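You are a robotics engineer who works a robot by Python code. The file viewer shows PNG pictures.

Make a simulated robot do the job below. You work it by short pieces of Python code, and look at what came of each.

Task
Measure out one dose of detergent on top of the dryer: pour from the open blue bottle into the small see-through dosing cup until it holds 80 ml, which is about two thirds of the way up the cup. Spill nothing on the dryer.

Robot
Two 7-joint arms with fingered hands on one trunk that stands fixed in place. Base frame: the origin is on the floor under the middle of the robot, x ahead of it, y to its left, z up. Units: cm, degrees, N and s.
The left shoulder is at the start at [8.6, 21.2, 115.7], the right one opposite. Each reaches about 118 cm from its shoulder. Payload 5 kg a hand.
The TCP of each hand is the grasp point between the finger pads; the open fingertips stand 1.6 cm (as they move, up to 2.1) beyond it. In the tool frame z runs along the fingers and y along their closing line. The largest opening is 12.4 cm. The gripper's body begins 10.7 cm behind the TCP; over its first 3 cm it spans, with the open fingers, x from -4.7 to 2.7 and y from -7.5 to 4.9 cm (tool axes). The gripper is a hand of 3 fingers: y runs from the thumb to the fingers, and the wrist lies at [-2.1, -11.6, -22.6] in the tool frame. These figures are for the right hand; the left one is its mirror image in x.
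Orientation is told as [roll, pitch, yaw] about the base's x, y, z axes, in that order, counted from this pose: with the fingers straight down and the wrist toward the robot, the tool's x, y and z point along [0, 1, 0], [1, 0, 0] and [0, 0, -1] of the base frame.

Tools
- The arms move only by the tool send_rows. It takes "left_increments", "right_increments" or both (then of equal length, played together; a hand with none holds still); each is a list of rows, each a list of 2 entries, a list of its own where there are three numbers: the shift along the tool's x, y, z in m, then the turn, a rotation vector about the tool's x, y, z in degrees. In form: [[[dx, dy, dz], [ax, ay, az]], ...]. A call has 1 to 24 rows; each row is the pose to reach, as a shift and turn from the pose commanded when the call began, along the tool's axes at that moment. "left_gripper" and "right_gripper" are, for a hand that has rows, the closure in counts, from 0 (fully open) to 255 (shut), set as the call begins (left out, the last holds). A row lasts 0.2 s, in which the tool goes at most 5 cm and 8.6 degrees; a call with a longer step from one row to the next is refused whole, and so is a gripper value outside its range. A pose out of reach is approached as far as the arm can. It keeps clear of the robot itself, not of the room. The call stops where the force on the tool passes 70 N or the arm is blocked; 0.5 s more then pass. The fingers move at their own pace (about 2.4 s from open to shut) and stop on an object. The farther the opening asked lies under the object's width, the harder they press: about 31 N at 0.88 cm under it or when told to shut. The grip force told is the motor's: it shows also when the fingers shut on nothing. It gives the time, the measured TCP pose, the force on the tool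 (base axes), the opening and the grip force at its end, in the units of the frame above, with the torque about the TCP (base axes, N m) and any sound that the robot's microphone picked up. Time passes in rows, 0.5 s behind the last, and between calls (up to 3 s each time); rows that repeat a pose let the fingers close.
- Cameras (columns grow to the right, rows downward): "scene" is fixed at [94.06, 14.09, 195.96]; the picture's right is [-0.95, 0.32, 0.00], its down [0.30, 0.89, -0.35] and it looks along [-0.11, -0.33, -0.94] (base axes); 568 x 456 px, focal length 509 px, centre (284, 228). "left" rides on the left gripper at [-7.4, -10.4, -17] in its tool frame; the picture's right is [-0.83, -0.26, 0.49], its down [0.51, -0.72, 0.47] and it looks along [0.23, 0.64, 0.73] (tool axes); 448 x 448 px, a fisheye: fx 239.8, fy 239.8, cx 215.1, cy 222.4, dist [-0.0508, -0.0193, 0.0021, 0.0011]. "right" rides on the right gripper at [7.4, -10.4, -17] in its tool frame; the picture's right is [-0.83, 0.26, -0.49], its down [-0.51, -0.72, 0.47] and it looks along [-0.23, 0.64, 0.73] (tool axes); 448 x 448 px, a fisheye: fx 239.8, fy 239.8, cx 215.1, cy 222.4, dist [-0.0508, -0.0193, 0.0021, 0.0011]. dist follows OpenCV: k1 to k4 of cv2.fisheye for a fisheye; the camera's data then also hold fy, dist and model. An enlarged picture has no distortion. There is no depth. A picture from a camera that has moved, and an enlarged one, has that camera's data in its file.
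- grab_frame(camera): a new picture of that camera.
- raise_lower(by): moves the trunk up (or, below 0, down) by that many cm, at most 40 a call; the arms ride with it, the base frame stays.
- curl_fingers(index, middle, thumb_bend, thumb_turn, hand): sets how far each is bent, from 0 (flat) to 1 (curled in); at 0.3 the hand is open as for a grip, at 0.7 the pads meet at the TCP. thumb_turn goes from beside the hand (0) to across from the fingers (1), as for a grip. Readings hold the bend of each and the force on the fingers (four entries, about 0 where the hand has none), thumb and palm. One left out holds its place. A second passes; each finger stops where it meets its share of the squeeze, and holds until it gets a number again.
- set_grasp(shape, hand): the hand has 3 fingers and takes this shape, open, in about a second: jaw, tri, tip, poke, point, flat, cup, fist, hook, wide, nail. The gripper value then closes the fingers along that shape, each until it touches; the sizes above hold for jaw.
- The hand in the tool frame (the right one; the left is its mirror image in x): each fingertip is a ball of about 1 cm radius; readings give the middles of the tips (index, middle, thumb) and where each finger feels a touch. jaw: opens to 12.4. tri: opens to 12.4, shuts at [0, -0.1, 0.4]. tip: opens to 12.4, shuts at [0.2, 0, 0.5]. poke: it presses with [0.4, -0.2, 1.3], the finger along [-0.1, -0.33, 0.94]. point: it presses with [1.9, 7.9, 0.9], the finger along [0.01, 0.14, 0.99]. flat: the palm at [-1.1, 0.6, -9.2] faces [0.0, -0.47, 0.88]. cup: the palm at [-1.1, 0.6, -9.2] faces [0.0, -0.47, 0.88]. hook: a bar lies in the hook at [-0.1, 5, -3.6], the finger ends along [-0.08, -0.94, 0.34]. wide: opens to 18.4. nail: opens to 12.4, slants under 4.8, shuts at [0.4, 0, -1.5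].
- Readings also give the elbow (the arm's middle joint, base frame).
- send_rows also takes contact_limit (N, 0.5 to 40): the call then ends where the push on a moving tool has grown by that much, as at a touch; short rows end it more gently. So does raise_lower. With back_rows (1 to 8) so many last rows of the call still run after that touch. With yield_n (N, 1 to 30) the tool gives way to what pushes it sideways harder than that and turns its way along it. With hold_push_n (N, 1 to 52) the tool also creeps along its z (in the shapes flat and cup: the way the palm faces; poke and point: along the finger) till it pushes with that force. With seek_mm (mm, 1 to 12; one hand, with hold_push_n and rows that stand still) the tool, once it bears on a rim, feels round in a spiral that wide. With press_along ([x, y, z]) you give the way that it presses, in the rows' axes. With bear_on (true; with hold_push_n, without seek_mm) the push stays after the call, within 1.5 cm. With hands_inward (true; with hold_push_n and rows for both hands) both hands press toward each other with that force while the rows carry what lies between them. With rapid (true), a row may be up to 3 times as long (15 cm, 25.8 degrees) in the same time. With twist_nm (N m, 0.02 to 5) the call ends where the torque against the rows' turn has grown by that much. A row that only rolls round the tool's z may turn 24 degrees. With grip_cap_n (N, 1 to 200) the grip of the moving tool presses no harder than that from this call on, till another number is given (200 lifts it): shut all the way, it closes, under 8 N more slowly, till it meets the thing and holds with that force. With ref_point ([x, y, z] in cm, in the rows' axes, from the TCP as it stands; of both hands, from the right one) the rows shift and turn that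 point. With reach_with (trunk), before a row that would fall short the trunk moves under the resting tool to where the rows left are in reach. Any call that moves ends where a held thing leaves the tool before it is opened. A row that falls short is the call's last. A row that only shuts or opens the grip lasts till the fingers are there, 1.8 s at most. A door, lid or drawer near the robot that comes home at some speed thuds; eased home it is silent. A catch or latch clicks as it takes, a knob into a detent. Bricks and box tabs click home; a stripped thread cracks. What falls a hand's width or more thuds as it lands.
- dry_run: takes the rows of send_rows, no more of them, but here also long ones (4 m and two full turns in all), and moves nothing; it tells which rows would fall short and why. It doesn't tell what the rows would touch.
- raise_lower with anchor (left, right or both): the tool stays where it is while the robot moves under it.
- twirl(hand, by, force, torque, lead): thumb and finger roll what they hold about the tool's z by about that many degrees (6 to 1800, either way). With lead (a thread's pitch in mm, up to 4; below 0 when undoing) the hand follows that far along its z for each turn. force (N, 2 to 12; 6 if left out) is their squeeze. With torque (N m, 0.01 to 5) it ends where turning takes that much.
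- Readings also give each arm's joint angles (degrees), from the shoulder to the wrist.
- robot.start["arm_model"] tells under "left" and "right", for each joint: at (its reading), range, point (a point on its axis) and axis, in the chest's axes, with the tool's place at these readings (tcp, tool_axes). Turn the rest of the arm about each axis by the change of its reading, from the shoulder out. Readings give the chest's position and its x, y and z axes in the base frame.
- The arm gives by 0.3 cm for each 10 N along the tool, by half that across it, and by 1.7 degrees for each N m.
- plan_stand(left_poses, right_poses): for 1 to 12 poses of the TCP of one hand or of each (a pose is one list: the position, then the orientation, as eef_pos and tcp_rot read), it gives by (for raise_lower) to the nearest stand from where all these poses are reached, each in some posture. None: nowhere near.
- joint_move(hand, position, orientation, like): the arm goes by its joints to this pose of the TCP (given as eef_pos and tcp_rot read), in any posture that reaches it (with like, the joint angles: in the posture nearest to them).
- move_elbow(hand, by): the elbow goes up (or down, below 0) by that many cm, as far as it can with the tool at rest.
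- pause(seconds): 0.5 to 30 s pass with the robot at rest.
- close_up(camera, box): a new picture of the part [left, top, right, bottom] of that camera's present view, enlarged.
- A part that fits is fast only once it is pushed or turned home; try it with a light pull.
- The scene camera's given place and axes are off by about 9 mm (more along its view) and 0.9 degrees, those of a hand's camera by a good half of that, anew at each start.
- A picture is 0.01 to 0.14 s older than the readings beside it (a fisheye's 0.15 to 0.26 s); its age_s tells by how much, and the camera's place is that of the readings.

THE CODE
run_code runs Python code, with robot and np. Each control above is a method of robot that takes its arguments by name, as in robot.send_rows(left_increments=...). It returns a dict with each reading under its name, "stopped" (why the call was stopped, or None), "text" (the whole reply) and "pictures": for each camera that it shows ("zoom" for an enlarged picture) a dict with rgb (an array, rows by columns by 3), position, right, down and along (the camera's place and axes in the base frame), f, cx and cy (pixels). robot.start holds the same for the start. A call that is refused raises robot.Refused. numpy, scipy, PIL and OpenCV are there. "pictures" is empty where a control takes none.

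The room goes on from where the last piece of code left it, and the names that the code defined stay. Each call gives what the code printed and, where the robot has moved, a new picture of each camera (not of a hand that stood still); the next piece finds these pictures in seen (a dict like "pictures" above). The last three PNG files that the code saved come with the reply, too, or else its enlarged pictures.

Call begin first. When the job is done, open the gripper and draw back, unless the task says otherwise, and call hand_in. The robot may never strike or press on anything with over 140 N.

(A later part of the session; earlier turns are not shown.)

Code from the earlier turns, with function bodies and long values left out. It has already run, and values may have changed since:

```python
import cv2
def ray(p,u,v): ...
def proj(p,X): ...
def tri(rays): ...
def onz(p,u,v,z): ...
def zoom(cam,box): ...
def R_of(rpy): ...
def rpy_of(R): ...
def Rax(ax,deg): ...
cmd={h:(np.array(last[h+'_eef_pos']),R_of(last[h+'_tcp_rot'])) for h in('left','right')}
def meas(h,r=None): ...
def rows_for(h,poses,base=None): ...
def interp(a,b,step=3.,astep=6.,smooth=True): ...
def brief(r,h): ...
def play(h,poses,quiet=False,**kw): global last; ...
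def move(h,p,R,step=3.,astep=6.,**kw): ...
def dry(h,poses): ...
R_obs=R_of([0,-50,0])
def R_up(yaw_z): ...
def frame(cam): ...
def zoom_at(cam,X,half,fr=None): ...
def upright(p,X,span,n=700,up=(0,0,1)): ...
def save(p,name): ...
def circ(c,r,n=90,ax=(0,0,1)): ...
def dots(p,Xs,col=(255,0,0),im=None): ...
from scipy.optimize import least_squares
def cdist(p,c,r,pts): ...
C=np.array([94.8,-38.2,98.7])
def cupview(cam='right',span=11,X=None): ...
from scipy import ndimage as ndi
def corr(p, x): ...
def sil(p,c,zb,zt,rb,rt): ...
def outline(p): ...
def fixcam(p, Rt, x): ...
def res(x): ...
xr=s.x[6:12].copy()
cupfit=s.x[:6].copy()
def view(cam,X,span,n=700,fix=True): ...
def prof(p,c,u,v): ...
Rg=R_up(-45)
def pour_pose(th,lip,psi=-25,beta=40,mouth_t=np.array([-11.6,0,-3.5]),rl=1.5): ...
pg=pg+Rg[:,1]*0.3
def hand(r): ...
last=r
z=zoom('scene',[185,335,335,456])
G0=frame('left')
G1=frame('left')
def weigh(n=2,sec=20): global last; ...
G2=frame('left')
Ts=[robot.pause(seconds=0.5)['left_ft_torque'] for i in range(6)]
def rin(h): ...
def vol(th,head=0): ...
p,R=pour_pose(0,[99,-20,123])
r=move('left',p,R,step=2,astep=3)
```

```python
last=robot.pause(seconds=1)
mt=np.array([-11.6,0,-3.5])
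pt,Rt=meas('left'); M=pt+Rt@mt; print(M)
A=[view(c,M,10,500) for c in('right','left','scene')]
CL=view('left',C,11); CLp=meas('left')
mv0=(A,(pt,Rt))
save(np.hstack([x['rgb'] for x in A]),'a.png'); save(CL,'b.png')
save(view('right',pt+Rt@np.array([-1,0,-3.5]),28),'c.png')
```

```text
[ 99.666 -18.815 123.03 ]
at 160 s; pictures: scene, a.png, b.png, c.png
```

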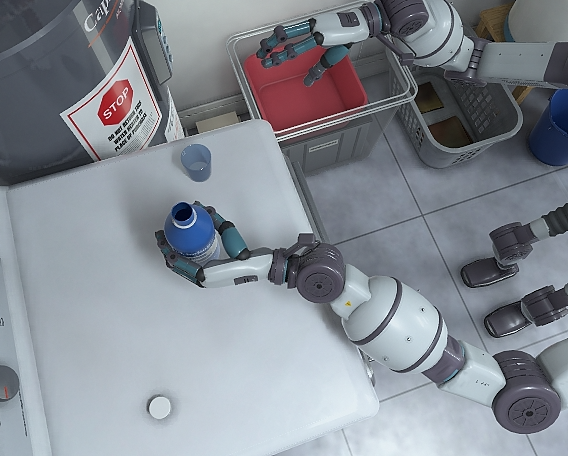

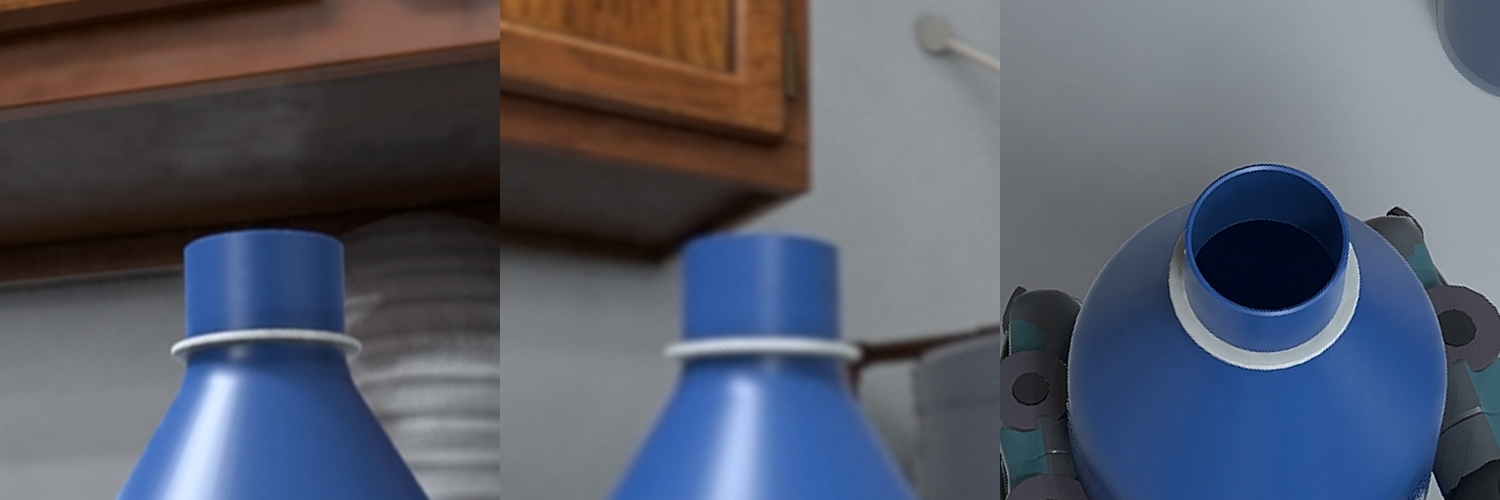

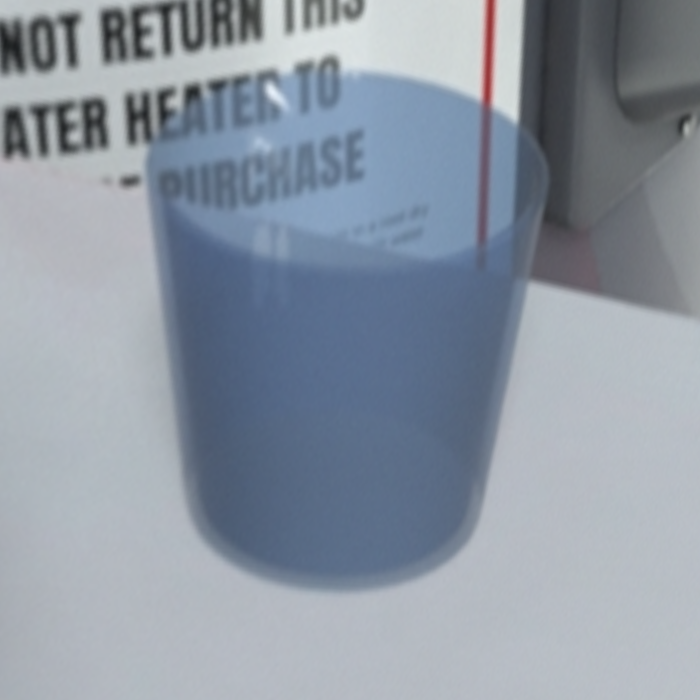

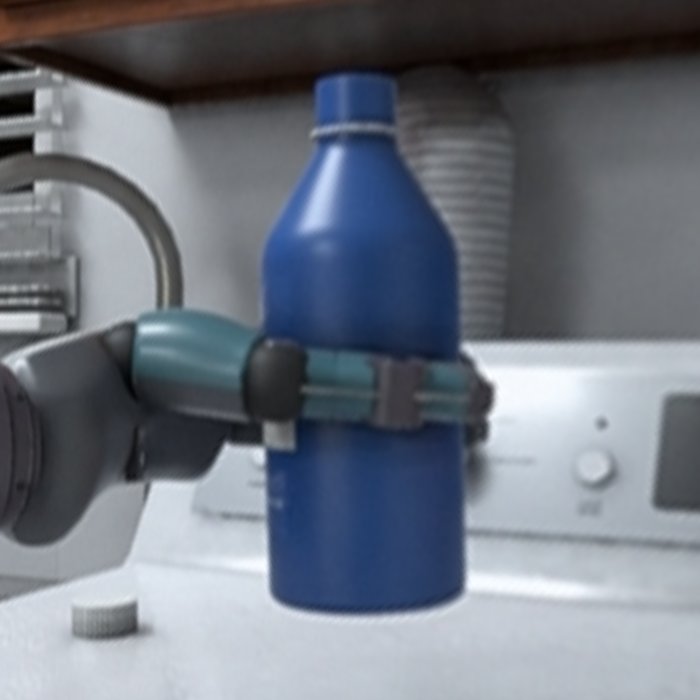

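```python
Mx=tri([ray(A[0],264,249),ray(A[1],260,248),ray(A[2],267,239)]); print(Mx, Rt.T@(Mx[0]-pt))
Mx=tri([ray(A[0],264,249),ray(A[1],260,248)]); print(Mx, Rt.T@(Mx[0]-pt))
mt=np.array([-11.6,0.0,-3.15])
Cxy=np.array([95.15,-38.9]); psi=-25
av=np.array([np.cos(np.radians(psi)),np.sin(np.radians(psi)),0]); dv=np.array([av[1],-av[0],0])
off=np.zeros(3)
def lipz(th):
    t=np.radians(th); return float(np.logaddexp(104.2*1.5,(98.3+20.5*np.cos(t)+2.4*np.sin(t))*1.5)/1.5)
def PP(th,back=0.6,dz=0): return pour_pose(th,np.r_[Cxy,lipz(th)+dz]-dv*back+off,mouth_t=mt)
path=[]
for s in np.linspace(0,1,41)[1:]:
    s=3*s*s-2*s**3; th=50*s
    lip0=cmd['left'][0]+cmd['left'][1]@mt+dv*1.5; lip1=np.r_[Cxy,lipz(50)+1]-dv*0.6
    lip=lip0+(lip1-lip0)*s; lip[2]=max(lip[2],lipz(th)+1)
    path.append(pour_pose(th,lip,mouth_t=mt))
r=play('left',path); hand(r)
last=robot.pause(seconds=1)
def look3(X,span=16,n=600,name='a.png'):
    V=[view(c,X,span,n) for c in('right','left','scene')]
    save(np.hstack([v['rgb'] for v in V]),name); return V
V=look3(np.r_[Cxy,106],26)
```

```text
(array([ 99.48 , -19.09 , 123.028]), [0.1166891944109732, 0.1346819104100554, 0.11075786734647833]) [-11.598  -0.285  -3.329]
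(array([ 99.745, -19.082, 123.08 ]), [0.038077387215181835, 0.03807738721517305]) [-11.65   -0.041  -3.225]
left t 169.3 pos [101.15, -31.74, 106.6] rot [-52.7, -35.9, 12.1] F [-0.4, -1.0, -3.7] T [-0.19, -0.03, -0.02] open 6.33 grip 23.7 q [107.4, 1.8, -71.7, 64.5, -3.3, -33.2, 109.9] elbow [55.06, 19.24, 103.94] stopped None
{'left_opening': 6.33, 'left_grip_force': 23.7, 'left_bend': [0.5, 0.54, 0.57, 1.0], 'left_finger forces': [13.2, 9.2, 0.0, 0.0, 24.7, 0.1], 'left_fingertips': [[-0.84, 4.04, 0.6], [1.72, 3.02, 1.0], [0.08, -3.78, 0.51]], 'left_touch': [[-1.09, 4.18, -3.21], [1.78, 3.92, -1.38], [-0.11, -3.73, -2.91]]}
Traceback (most recent call last):
  File "code24", line 19, in look3
    V=[view(c,X,span,n) for c in('right','left','scene')]
       ~~~~^^^^^^^^^^^^
  File "code11", line 4, in view
    z=zoom_at(cam,X,int(fr['f']*span*0.72/d),fr)
  File "code6", line 7, in zoom_at
    return zoom(cam,[round(u-half),round(v-half),round(u+half),round(v+half)])
  File "code2", line 29, in zoom
    def zoom(cam,box): return robot.close_up(camera=cam,box=[int(x) for x in box])['pictures']['zoom']
                              ~~~~~~~~~~~~~~^^^^^^^^^^^^^^^^^^^^^^^^^^^^^^^^^^^^^^
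Refused: -6 is not a number from 0 to 448
at 170 s; pictures: scene, left, 120_zoom.png
```

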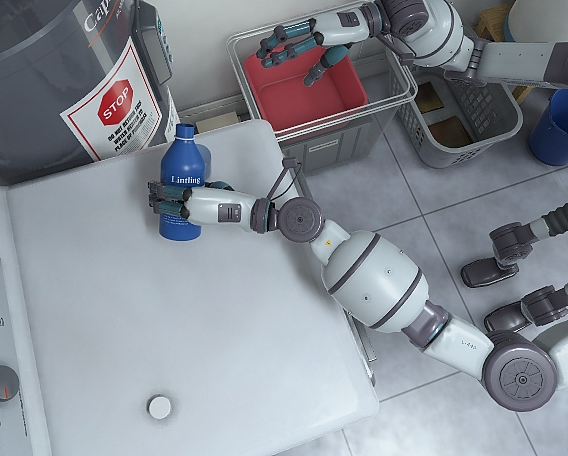

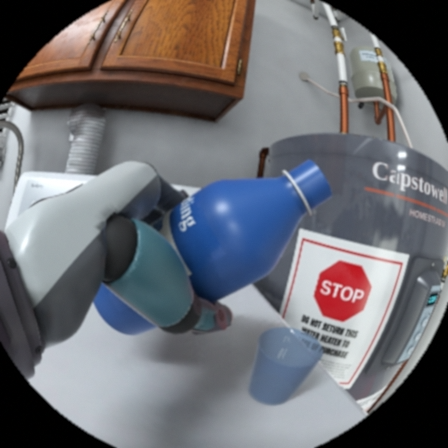

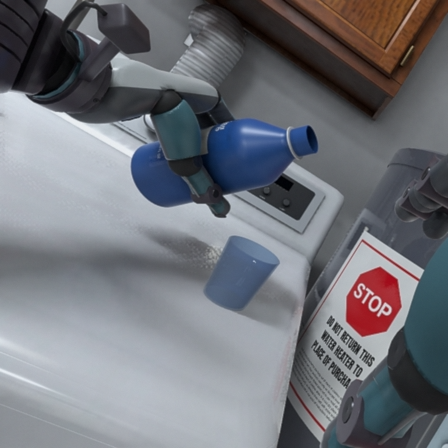

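```python
def view(cam,X,span,n=700,fix=True,fr=None):
    fr=fr or frame(cam); d=np.linalg.norm(X-fr['position'])
    half=min(int(fr['f']*span*0.72/d),200)
    z=fr if half>=170 else zoom_at(cam,X,half,fr)
    if fix and cam=='right': z=fixcam(z,meas('right')[1],xr)
    return upright(z,X,span,n)
def model_dots(p):
    pt,Rt=meas('left'); ax=-Rt[:,0]; M=pt+Rt@mt
    im=dots(p,circ(M,1.56,40,ax)); im=dots(p,circ(np.r_[cupfit[:2],101.87],3.08,60),(0,255,0),im)
    return dots(p,circ(np.r_[cupfit[:2],95.4],2.42,50),(0,255,0),im)
V=look3(np.r_[Cxy,106],26)
save(np.hstack([model_dots(v) for v in V]),'a.png')
```

```text
at 170 s; pictures: a.png
```

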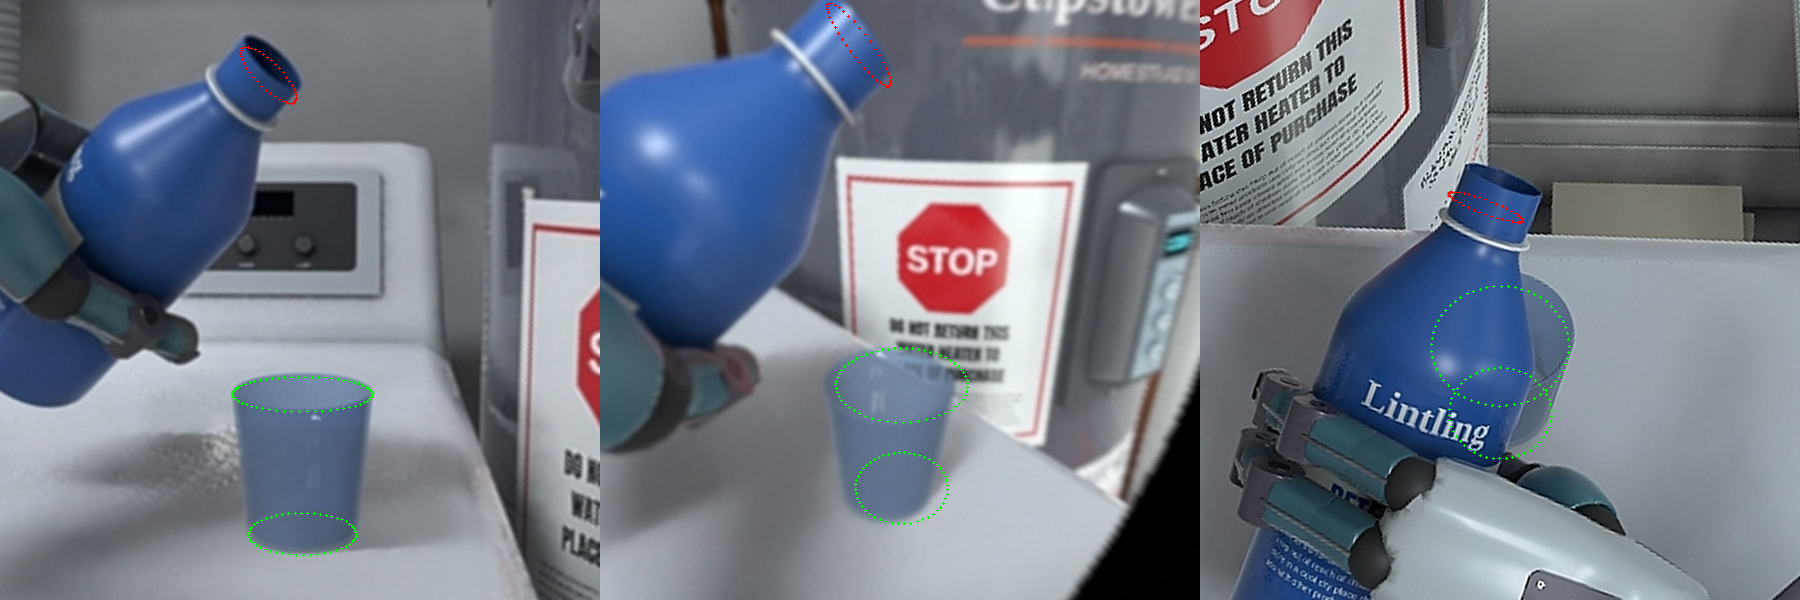

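```python
TH=50
def tilt(th1,rate=4.,quiet=False,**kw):
    global TH
    n=max(1,int(np.ceil(abs(th1-TH)/rate/0.2)))
    r=play('left',[PP(t,**kw) for t in np.linspace(TH,th1,n+1)[1:]],quiet=quiet); TH=th1
    return r
r=move('left',*PP(50),step=0.5)
r=tilt(60); last=robot.pause(seconds=2); print(last['left_mean force'])
r=tilt(68,3); last=robot.pause(seconds=2); print(last['left_mean force']); hand(last)
V=look3(np.r_[Cxy,103],18)
save(np.hstack([model_dots(v) for v in V]),'a.png')
save(view('right',np.array([96,-25,102.]),40),'b.png')
```

```text
left t 171.2 pos [101.02, -31.6, 105.59] rot [-52.7, -35.8, 12.1] F [-0.5, 0.2, -3.8] T [-0.19, -0.02, -0.02] open 6.33 grip 23.7 q [106.5, 1.8, -71.6, 64.4, -4.5, -32.8, 110.5] elbow [54.69, 19.59, 103.61] stopped None
left t 174.3 pos [101.52, -30.4, 104.47] rot [-41.9, -41.4, 5.6] F [0.2, -0.4, -3.5] T [-0.17, -0.04, 0.02] open 6.33 grip 23.2 q [108.9, 2.9, -76.1, 64.4, -4.2, -33.2, 105.4] elbow [55.39, 20.24, 105.31] stopped None
[-0.18, 0.03, -3.99]
left t 179.3 pos [101.91, -29.83, 103.43] rot [-32.3, -45.0, -0.8] F [0.2, -0.1, -3.4] T [-0.12, -0.06, 0.04] open 6.33 grip 23.8 q [110.2, 3.4, -79.2, 64.3, -4.9, -33.5, 101.5] elbow [55.76, 20.57, 105.92] stopped None
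[0.21, -0.06, -4.07]
{'left_mean force': [0.21, -0.06, -4.07], 'left_opening': 6.33, 'left_grip_force': 23.4, 'left_bend': [0.5, 0.54, 0.57, 1.0], 'left_finger forces': [13.1, 9.2, 0.0, 0.1, 25.0, 0.0], 'left_fingertips': [[-0.78, 3.88, 0.68], [1.72, 3.02, 1.0], [0.08, -3.78, 0.51]], 'left_touch': [[-1.06, 4.23, -3.19], [1.85, 3.92, -1.35], [-0.19, -3.72, -2.89]]}
at 181 s; pictures: scene, left, a.png, b.png
```

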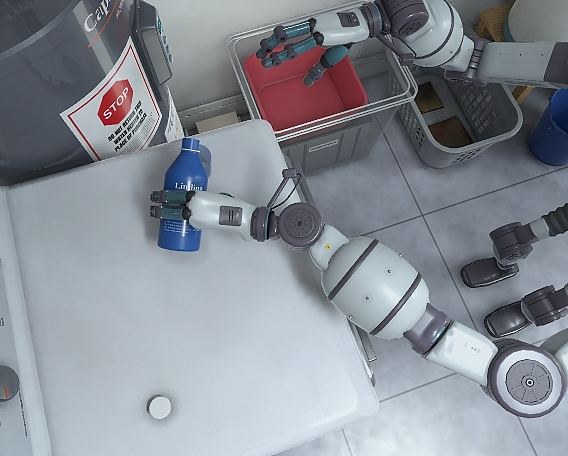

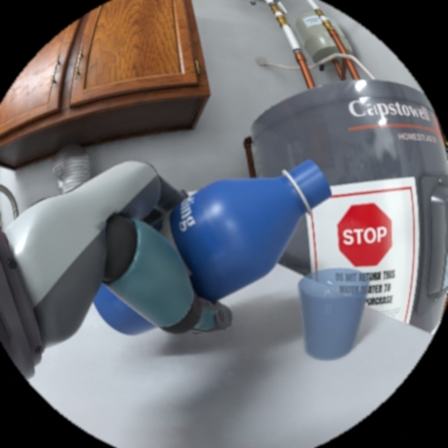

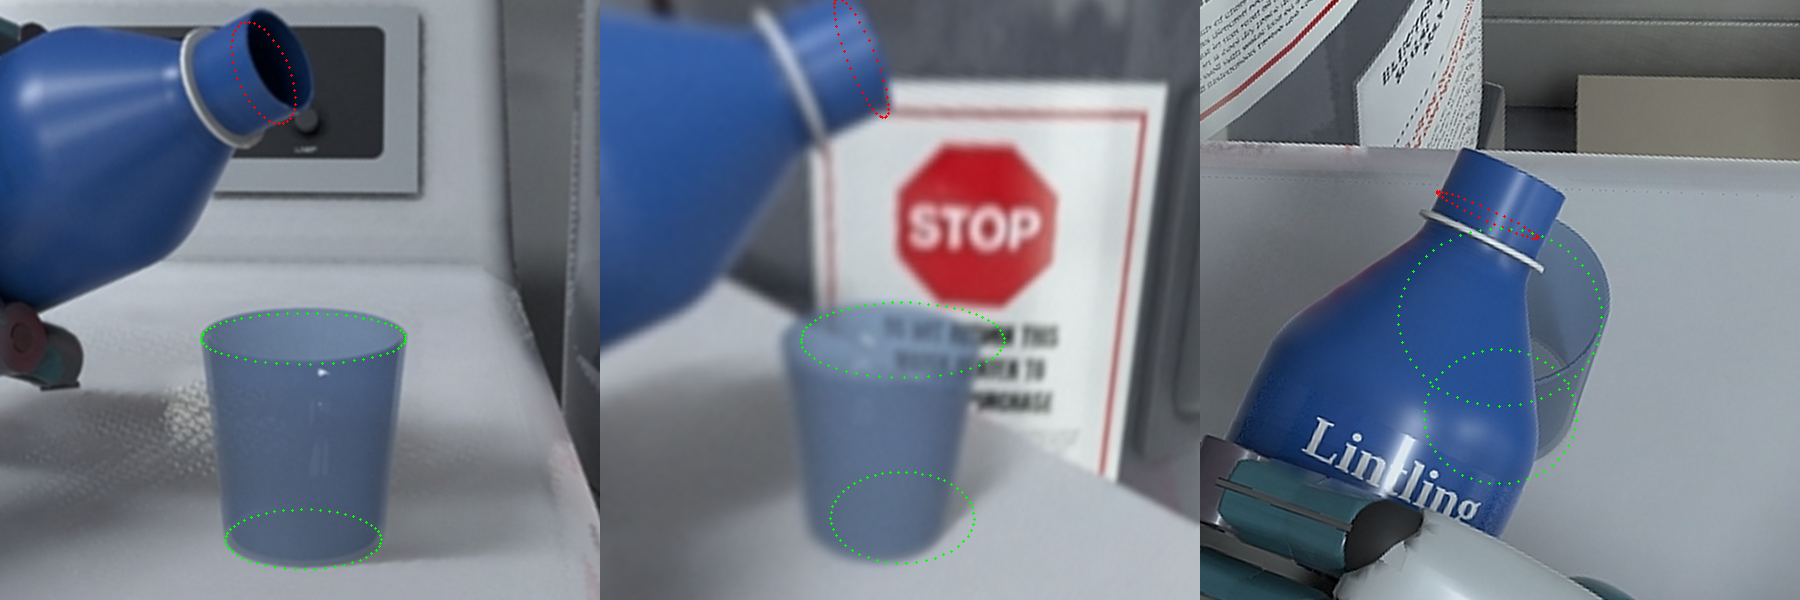

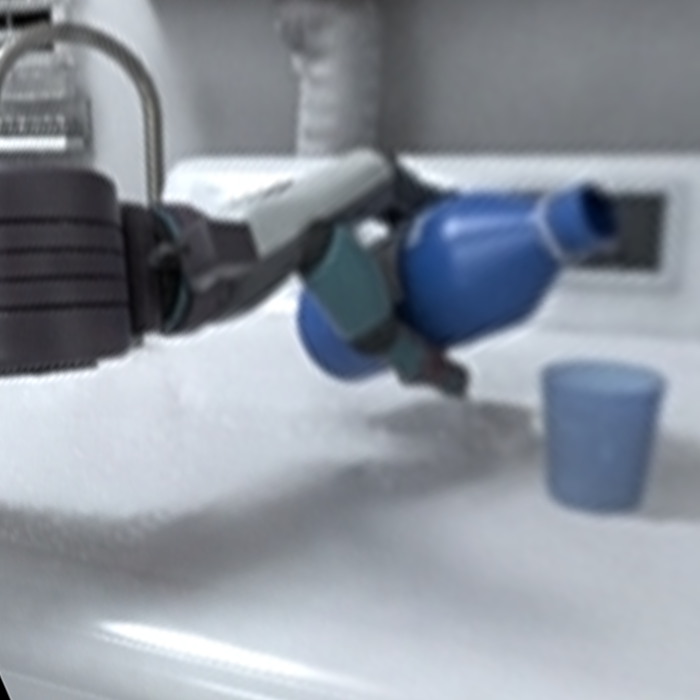

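```python
off=np.array([0.58,0.72,-0.2])
r=move('left',*PP(TH),step=0.3)
fr=frame('right'); Xw=np.r_[Cxy,101.]
u,v=proj(fr,Xw)[0]; box=[round(u-45),round(v-45),round(u+45),round(v+45)]
def watch():
    r=robot.close_up(camera='right',box=box); z=fixcam(r['pictures']['zoom'],meas('right')[1],xr)
    U=upright(z,Xw,14,560); U['text']=r['text']; return U
W0=watch()
cm=np.zeros((560,560),np.uint8)
q=proj(W0,np.vstack([circ(np.r_[cupfit[:2],101.0],2.6),circ(np.r_[cupfit[:2],95.7],2.1)]))
cv2.fillConvexPoly(cm,cv2.convexHull(q.astype(np.int32)),1); cm=cm>0
def chroma(U):
    im=cv2.GaussianBlur(U['rgb'].astype(np.float32),(0,0),1.5); return im/(im.sum(2,keepdims=True)+1), im.sum(2)
def change(U,V):
    a,la=chroma(U); b,lb=chroma(V); d=np.abs(a-b).sum(2); l=np.log(la[cm]/lb[cm]); l=l-np.median(l)
    return int((d[cm]>0.04).sum()), int((np.abs(l)>0.12).sum())
log=[W0]
for th in np.arange(69,76.1,1):
    r=tilt(th,2.5,quiet=True); U=watch(); c=change(U,log[-1]); log.append(U)
    print(th,r['clock'],c,r['left_contact_force'])
    if max(c)>150: print('change'); tilt(TH-3,8); break
last=robot.pause(seconds=3); print(last['left_mean force'])
save(np.hstack([log[0]['rgb'],log[-1]['rgb'],watch()['rgb']]),'b.png')
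V=look3(np.r_[Cxy,102],16)
save(np.hstack([model_dots(v) for v in V]),'a.png')
```

```text
left t 182.5 pos [102.61, -29.02, 103.3] rot [-32.2, -45.1, -1.1] F [-0.2, -0.6, -3.7] T [-0.14, -0.04, 0.0] open 6.33 grip 24.5 q [110.5, 3.8, -79.7, 63.6, -5.0, -32.6, 102.0] elbow [55.61, 20.56, 106.38] stopped None
69.0 183.3 (0, 0) [-0.8, -0.7, -3.8]
70.0 184.0 (0, 0) [0.7, -0.7, -3.4]
71.0 184.6 (0, 0) [-0.5, 0.1, -4.2]
72.0 185.4 (0, 1) [0.4, 0.8, -4.8]
73.0 186.1 (0, 15) [0.4, 0.0, -3.8]
74.0 186.7 (0, 0) [0.4, 0.7, -2.9]
75.0 187.6 (0, 0) [0.0, 0.3, -3.3]
76.0 188.2 (0, 23) [-0.3, -0.4, -3.9]
[-0.03, 0.16, -3.72]
at 191 s; pictures: scene, left, b.png, a.png
```

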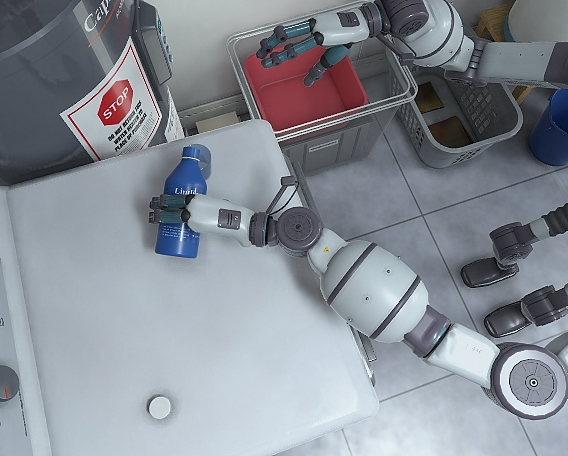

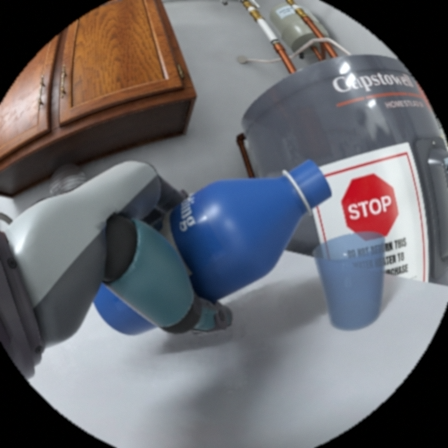

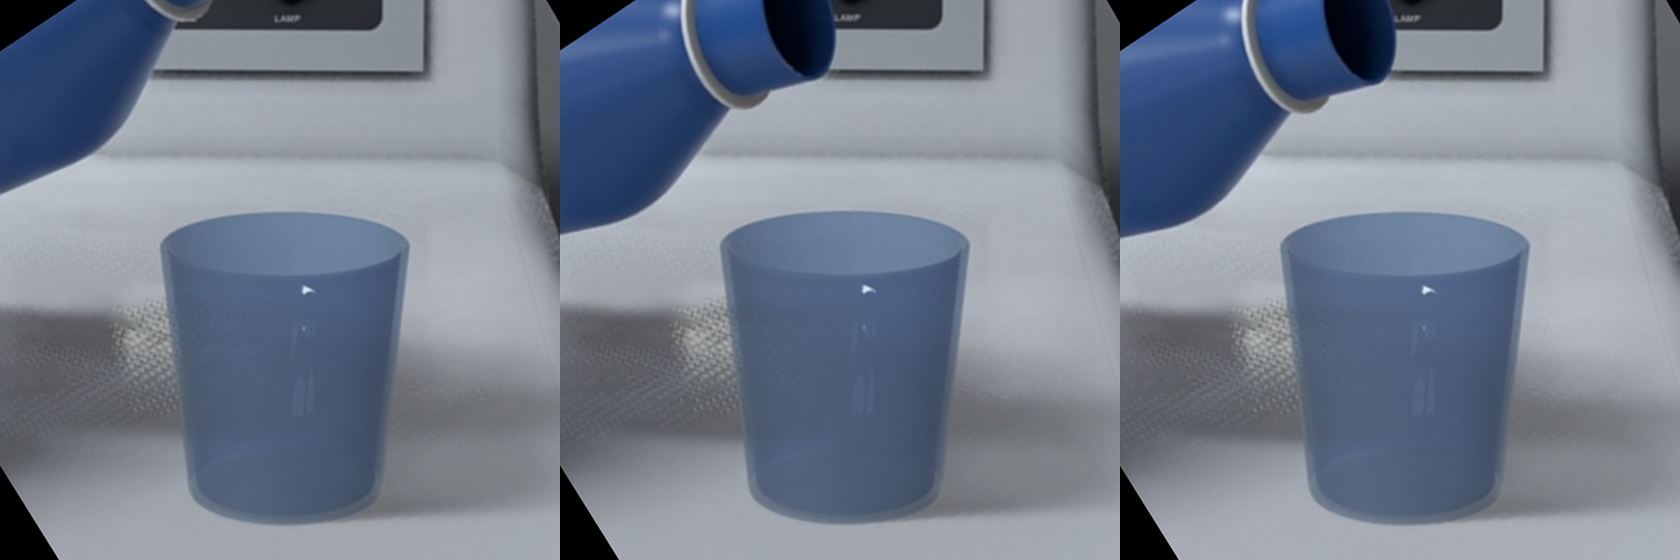

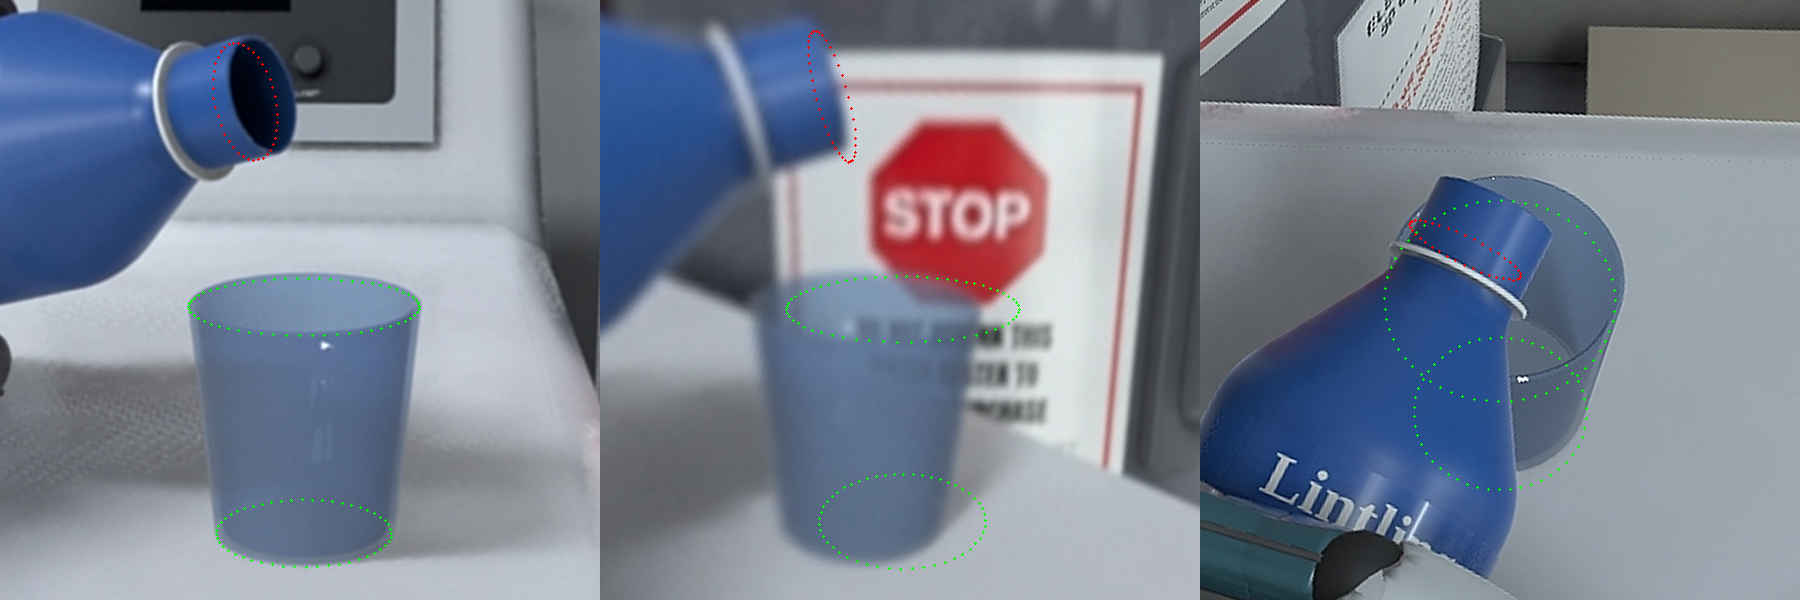

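```python
log=[watch()]; ths=[TH]
for th in np.arange(76.5,88.1,0.5):
    r=tilt(th,1.3,quiet=True); U=watch(); c=change(U,log[-1]); c2=change(U,log[max(0,len(log)-3)]); log.append(U); ths.append(th)
    print(th,r['clock'],c,c2,r['left_contact_force'],r['left_tcp_rot'])
    if max(c)>200 or c2[0]>200: print('change'); TH1=TH; tilt(TH-3,5); break
last=robot.pause(seconds=2); print(last['left_mean force'])
save(np.hstack([log[-3]['rgb'],log[-2]['rgb'],log[-1]['rgb'],watch()['rgb']]),'b.png')
```

```text
76.5 192.0 (0, 0) (0, 0) [-0.1, -0.4, -4.0] [-20.6, -48.2, -9.4]
77.0 192.8 (0, 0) (0, 0) [0.0, 1.1, -3.9] [-19.7, -48.1, -10.0]
77.5 193.4 (0, 47) (0, 11) [0.3, -0.6, -3.4] [-19.2, -48.3, -10.4]
78.0 194.0 (0, 2) (0, 0) [0.2, 0.2, -4.4] [-18.6, -48.5, -10.9]
78.5 194.8 (0, 1) (0, 53) [-0.5, 0.1, -4.4] [-17.6, -48.8, -11.7]
79.0 195.4 (0, 0) (0, 0) [0.2, 0.2, -4.0] [-17.0, -48.5, -12.1]
79.5 196.2 (0, 36) (0, 0) [0.4, 0.2, -4.4] [-15.9, -48.6, -12.9]
80.0 197.2 (0, 0) (0, 0) [0.1, -0.7, -3.8] [-15.4, -48.8, -13.3]
80.5 197.8 (0, 0) (0, 36) [0.7, 0.2, -4.4] [-14.9, -49.0, -13.7]
81.0 198.2 (0, 0) (0, 0) [-0.1, -0.3, -3.6] [-14.1, -49.2, -14.1]
81.5 198.9 (0, 0) (0, 0) [-0.5, 0.3, -4.3] [-13.6, -49.2, -14.6]
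82.0 199.4 (0, 0) (0, 0) [0.0, -0.6, -4.5] [-12.5, -49.3, -15.3]
82.5 200.2 (0, 0) (0, 0) [-0.8, -0.3, -4.7] [-12.1, -49.4, -15.7]
83.0 200.7 (0, 0) (0, 0) [-0.1, -0.1, -3.6] [-11.3, -49.5, -16.2]
83.5 201.6 (0, 8) (0, 0) [-0.2, 0.2, -3.5] [-10.2, -49.2, -17.2]
84.0 202.6 (2, 49) (0, 8) [0.3, 0.8, -3.5] [-9.5, -49.3, -17.6]
84.5 203.7 (0, 41) (0, 2) [-0.7, -0.4, -3.1] [-8.9, -49.5, -18.1]
85.0 204.8 (0, 0) (0, 0) [0.7, 0.6, -4.3] [-8.3, -49.5, -18.5]
85.5 205.9 (0, 0) (0, 30) [-0.3, 0.4, -3.4] [-6.9, -49.8, -19.5]
86.0 207.0 (0, 0) (0, 0) [-0.2, 0.1, -3.0] [-6.3, -50.0, -20.2]
86.5 208.2 (0, 1) (0, 0) [0.0, 0.3, -4.4] [-5.7, -49.5, -20.6]
87.0 209.2 (0, 57) (0, 31) [-1.0, 0.4, -4.7] [-5.0, -49.7, -21.0]
87.5 210.0 (0, 3) (0, 0) [0.8, -0.2, -4.4] [-4.4, -49.7, -21.6]
88.0 211.1 (0, 0) (0, 0) [-0.2, 0.6, -4.1] [-3.5, -49.9, -22.0]
[0.11, -0.16, -3.87]
at 214 s; pictures: scene, left
```

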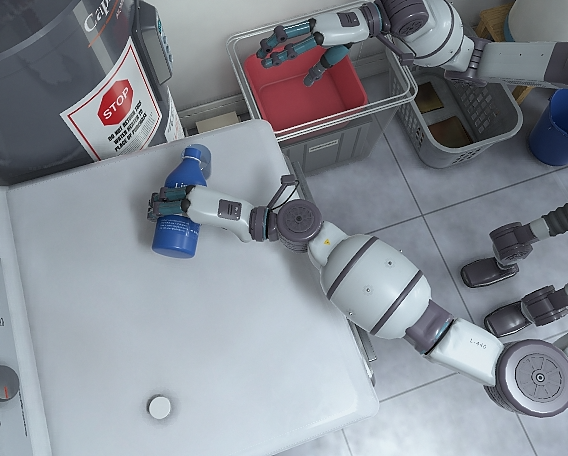

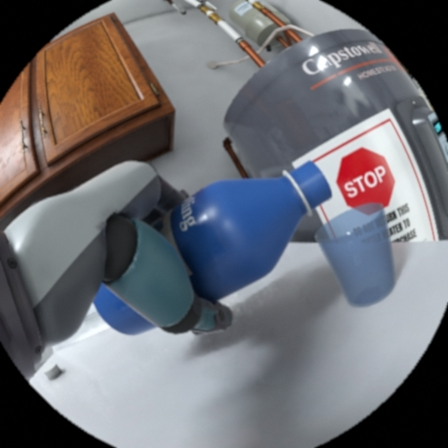

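```python
V=look3(np.r_[Cxy,101],14)
save(view('right',np.array([99,-29,102.]),30),'b.png')
save(view('right',np.r_[Cxy,105.]-dv*0.7,6,500),'c.png')
hand(last); print(last['left_ft_torque'])
```

```text
{'left_mean force': [0.11, -0.16, -3.87], 'left_opening': 6.33, 'left_grip_force': 23.6, 'left_bend': [0.5, 0.54, 0.57, 1.0], 'left_finger forces': [13.0, 9.0, 0.0, 0.0, 25.0, 0.1], 'left_fingertips': [[-0.82, 3.94, 0.66], [1.72, 3.02, 1.0], [-0.03, -3.74, 0.49]], 'left_touch': [[-1.03, 4.2, -3.21], [1.79, 3.9, -1.37], [-0.04, -3.68, -2.86]]}
[-0.05, -0.08, 0.01]
at 214 s; pictures: a.png, b.png, c.png
```

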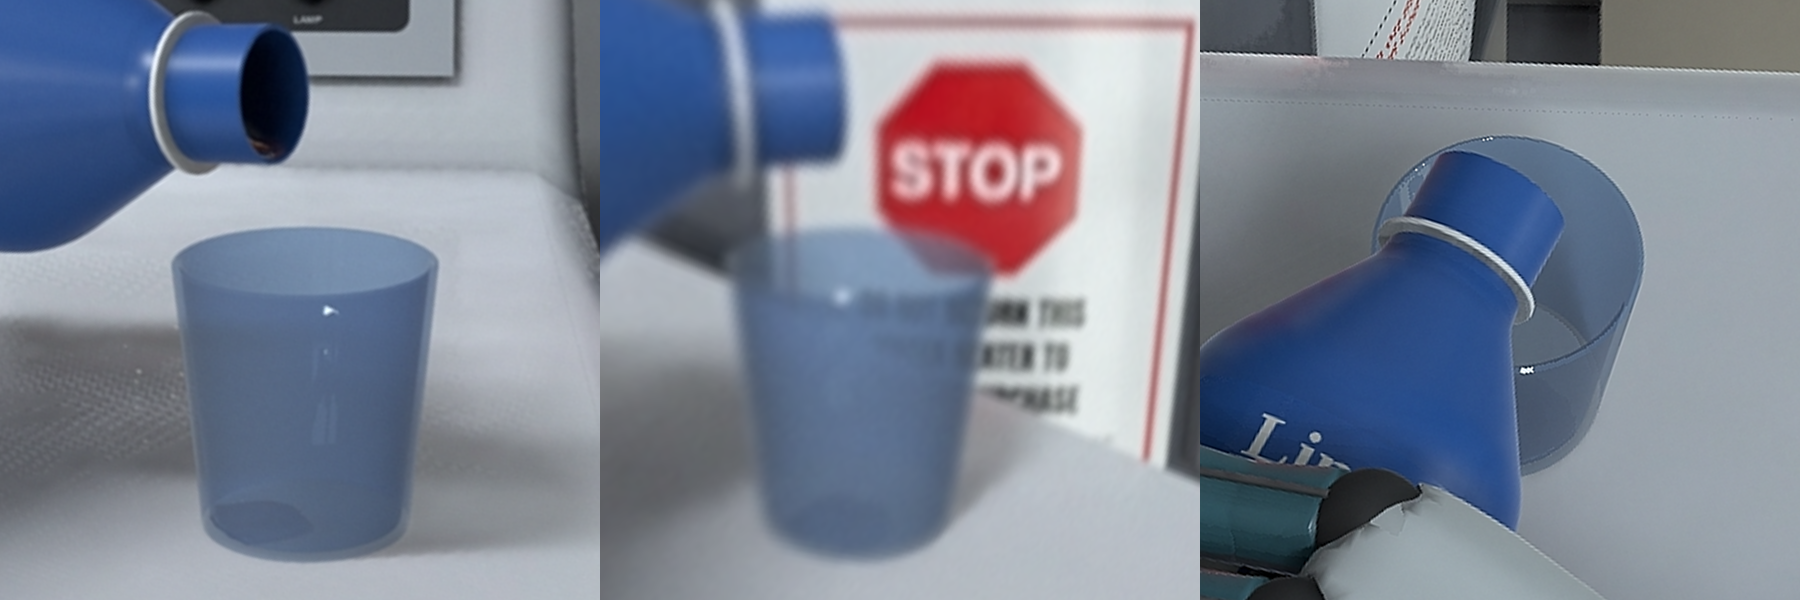

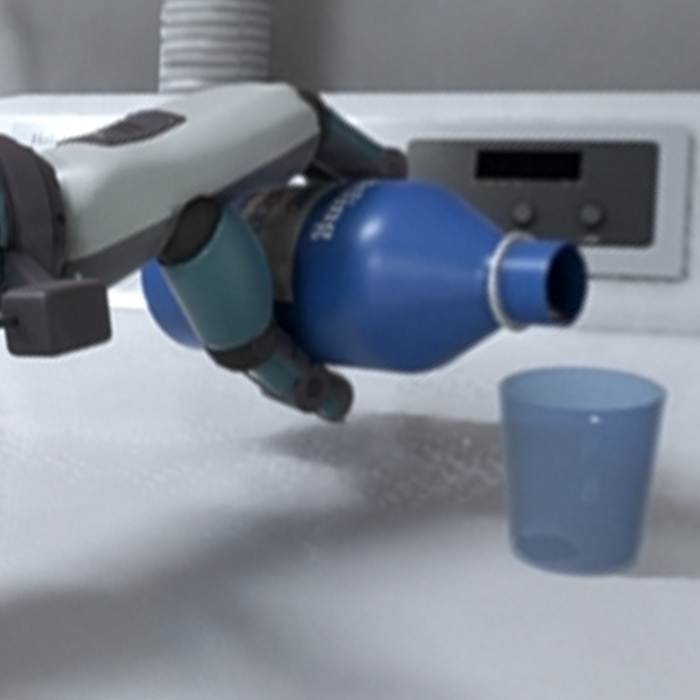

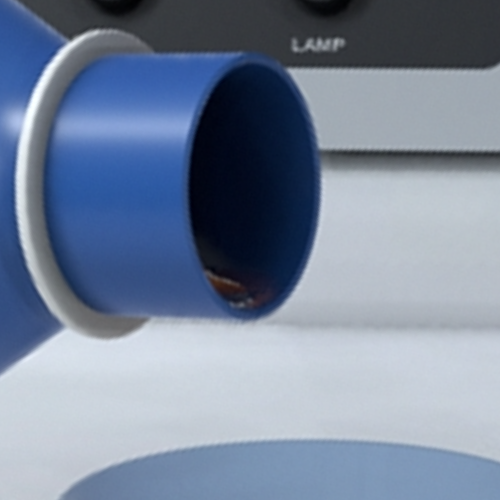

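```python
print(ths[-8:])
ims=[l['rgb'][60:540,130:440] for l in log[-5:]]+[watch()['rgb'][60:540,130:440]]
save(np.hstack(ims),'d.png')
z=view('right',np.r_[Cxy,96.],7,700); im=np.clip((z['rgb'].astype(float)-50)*2.2,0,255).astype(np.uint8); save(im,'e.png')
```

```text
[np.float64(84.5), np.float64(85.0), np.float64(85.5), np.float64(86.0), np.float64(86.5), np.float64(87.0), np.float64(87.5), np.float64(88.0)]
at 214 s; pictures: d.png, e.png
```

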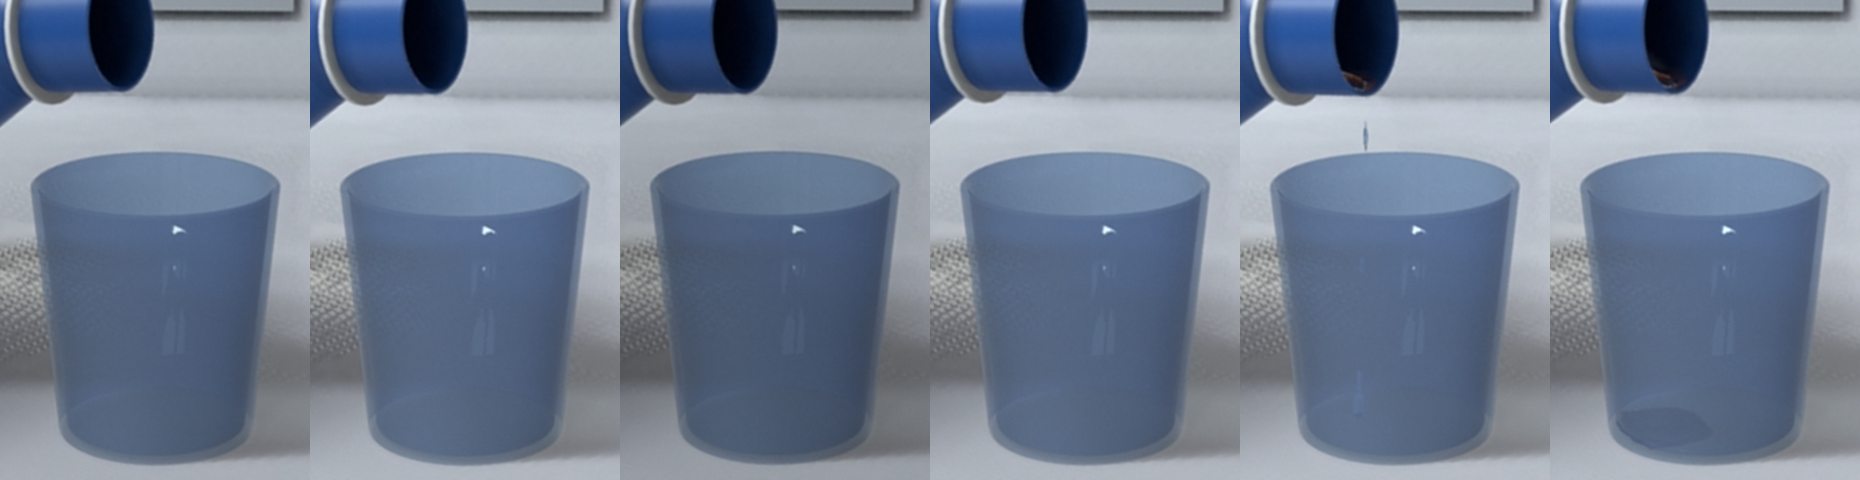

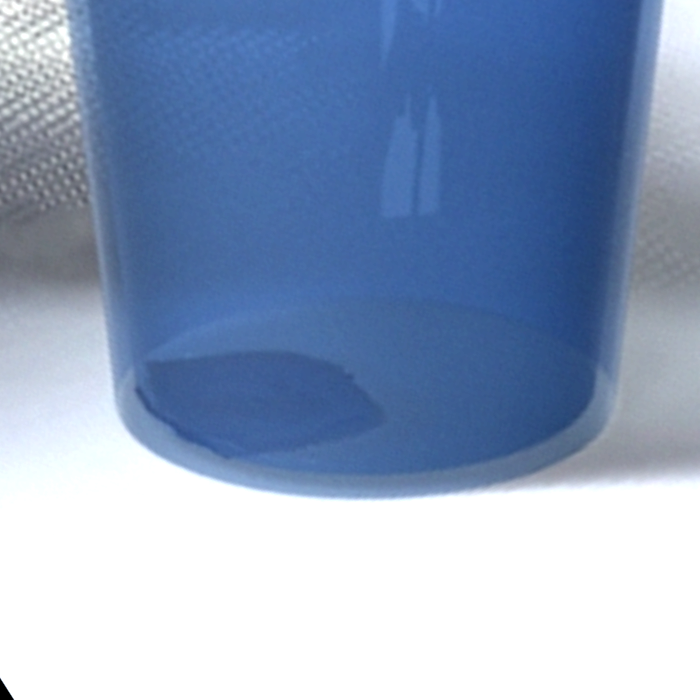

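```python
def enh(im,lo=50,g=2.0): return np.clip((im.astype(float)-lo)*g,0,255).astype(np.uint8)
off=off+np.array([0.1,-0.4,0])
r=move('left',*PP(TH),step=0.08,quiet=True)
r=tilt(89,1.0)
fs=[]
for i in range(6):
    fs.append(watch()); last=robot.pause(seconds=1.0); print(last['clock'],last['left_mean force'])
save(np.hstack([enh(l['rgb'][60:540,130:440],40,1.6) for l in fs]),'d.png')
```

```text
left t 217.1 pos [102.91, -28.51, 103.43] rot [-2.2, -49.9, -23.2] F [-0.2, 0.3, -3.2] T [-0.06, -0.04, 0.01] open 6.33 grip 23.1 q [116.6, 3.3, -88.6, 63.2, -3.1, -35.0, 90.2] elbow [56.31, 20.38, 110.75] stopped None
218.4 [0.12, -0.12, -3.94]
219.7 [0.13, -0.24, -3.93]
220.7 [-0.14, -0.08, -3.85]
221.7 [0.0, 0.12, -3.74]
222.7 [0.1, -0.02, -3.84]
223.7 [0.3, 0.45, -3.87]
at 224 s; pictures: scene, left, d.png
```

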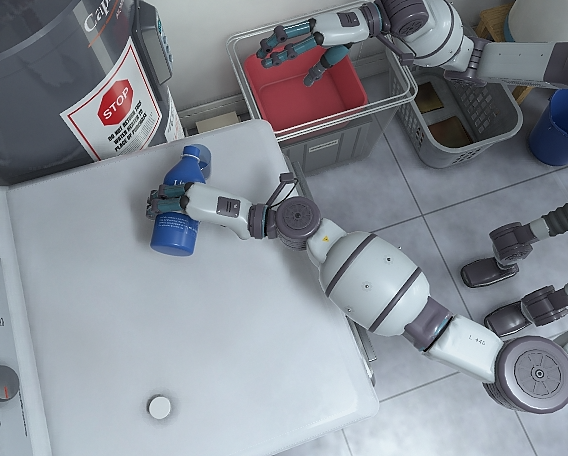

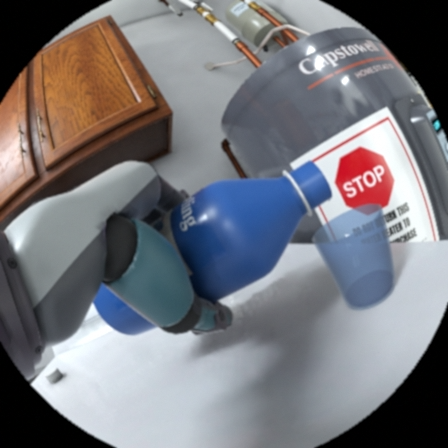

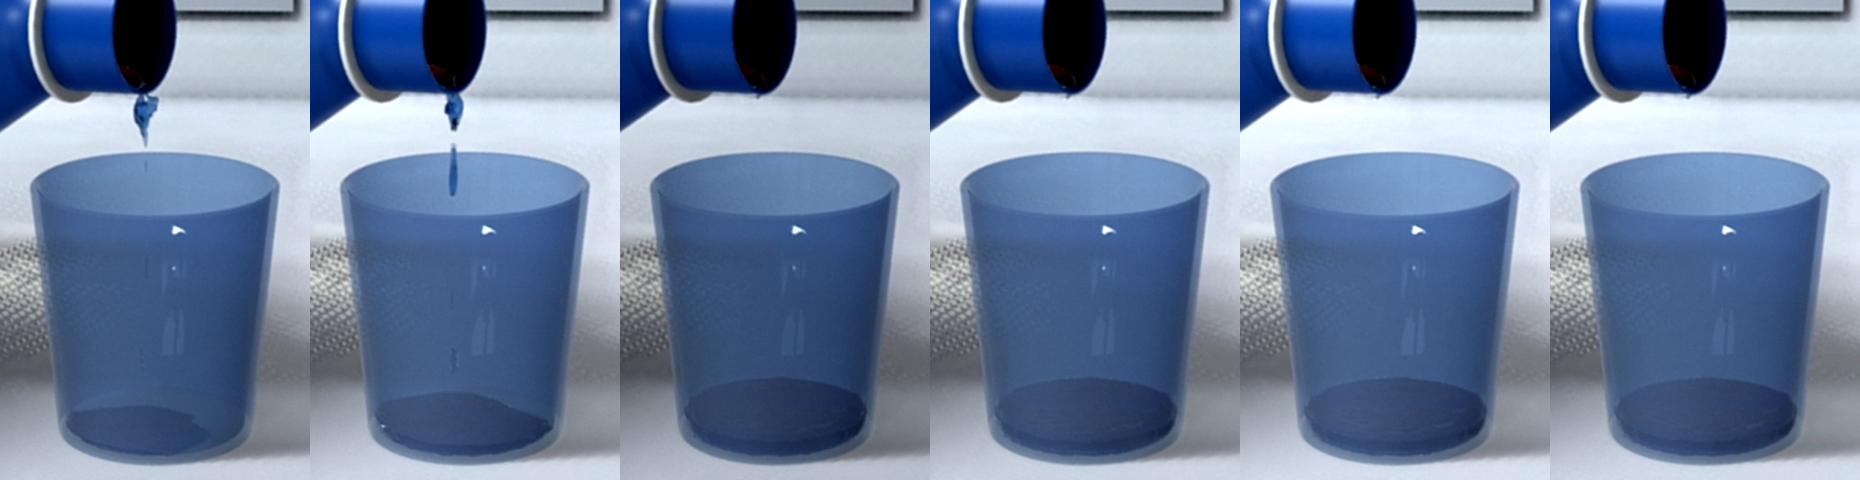

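```python
ZF=95.375+0.24; ZR=101.87
def r_in(z): return 2.25+(2.89-2.25)*(z-ZF)/(ZR-ZF)
def ml(z):
    a,b=r_in(ZF),r_in(z); return np.pi*(z-ZF)/3*(a*a+a*b+b*b)
from scipy.optimize import brentq
def z_of(v): return brentq(lambda z:ml(z)-v,ZF,103)
print(z_of(80),(z_of(80)-ZF)/(ZR-ZF),ml(ZR))
def gauge_view():
    X=np.r_[cupfit[:2],98.8]; U=view('right',X,9.5,760); return U
U=gauge_view()
def align(U):
    # image offset from the cup's outline
    im=cv2.GaussianBlur(U['rgb'].astype(np.float32),(0,0),1.5); s=(im[...,2]-im[...,0])/(im[...,2]+im[...,0]+1)
    lab,n=ndi.label(ndi.binary_opening(s>0.1,iterations=3)); m=ndi.binary_fill_holes(lab==lab[380,380])
    pts=cv2.findContours(m.astype(np.uint8),cv2.RETR_EXTERNAL,cv2.CHAIN_APPROX_NONE)[0][0][::6,0,:].astype(float)
    H=sil(U,cupfit[:2],*cupfit[2:])
    f=lambda x:(((pts-380)*x[2]+380+x[:2])@H.equations[:,:2].T+H.equations[:,2]).max(1)
    s=least_squares(f,[0,0,1.],loss='soft_l1'); q=dict(U); q['cx']=U['cx']-s.x[0]; q['cy']=U['cy']-s.x[1]; q['f']=U['f']/s.x[2]
    return q,s.x
def gauge(U,vols=(20,40,60,80),name='g.png'):
    q,x=align(U); im=enh(U['rgb'],35,1.9)
    for v in vols:
        z=z_of(v); P=circ(np.r_[cupfit[:2],z],r_in(z),60); im=dots(q,P,(255,0,0) if v==80 else (255,255,0),im)
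    im=dots(q,np.vstack([circ(np.r_[cupfit[:2],ZR],3.08,60),circ(np.r_[cupfit[:2],95.375],2.42,60),circ(np.r_[cupfit[:2],ZF],2.25,60)]),(0,255,0),im)
    save(np.hstack([enh(U['rgb'],35,1.9),im]),name); return q,x
def level(q):
    # far edge of the liquid surface: dark below, light above
    g=cv2.GaussianBlur(q['rgb'].astype(np.float32),(0,0),1.2).sum(2)
    vd=np.r_[cupfit[:2]-q['position'][:2],0]; a0=np.arctan2(vd[1],vd[0]); an=a0+np.radians(np.linspace(-55,55,60))
    zs=np.arange(ZF+0.15,100.8,0.01); sc=[]
    for z in zs:
        P=np.stack([cupfit[0]+r_in(z)*np.cos(an),cupfit[1]+r_in(z)*np.sin(an),z+0*an],1); uv=proj(q,P)
        up=ndi.map_coordinates(g,[uv[:,1]-3,uv[:,0]],order=1); dn=ndi.map_coordinates(g,[uv[:,1]+3,uv[:,0]],order=1)
        sc.append(np.median(up-dn))
    sc=np.array(sc); pk=[i for i in range(1,len(sc)-1) if sc[i]==sc[max(0,i-10):i+11].max()]
    pk=sorted(pk,key=lambda i:-sc[i])[:3]
    return [(round(zs[i],2),round(float(ml(zs[i])),1),round(float(sc[i]),1)) for i in pk]
q,x=gauge(U); print(x,level(q))
r=tilt(90,1.0); last=robot.pause(seconds=6); print(last['left_mean force'])
q,x=gauge(gauge_view(),name='h.png'); print(x,level(q))
```

```text
99.79866074284277 0.6688506383441677 130.46140036009587
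[-2.104  8.935  1.005] [(np.float64(95.83), 3.4, 26.9), (np.float64(100.33), 92.1, 8.8), (np.float64(99.75), 78.8, 3.1)]
left t 225.2 pos [103.02, -28.5, 103.59] rot [-0.1, -49.7, -25.0] F [-0.9, -0.8, -3.1] T [-0.07, -0.05, 0.0] open 6.33 grip 23.9 q [117.3, 3.2, -89.2, 63.1, -2.0, -35.1, 88.8] elbow [56.33, 20.18, 111.34] stopped None
[0.02, 0.08, -3.75]
[-2.457  8.719  1.005] [(np.float64(95.84), 3.5, 26.9), (np.float64(100.32), 91.9, 9.5), (np.float64(99.78), 79.5, 3.6)]
at 231 s; pictures: scene, g.png, h.png
```

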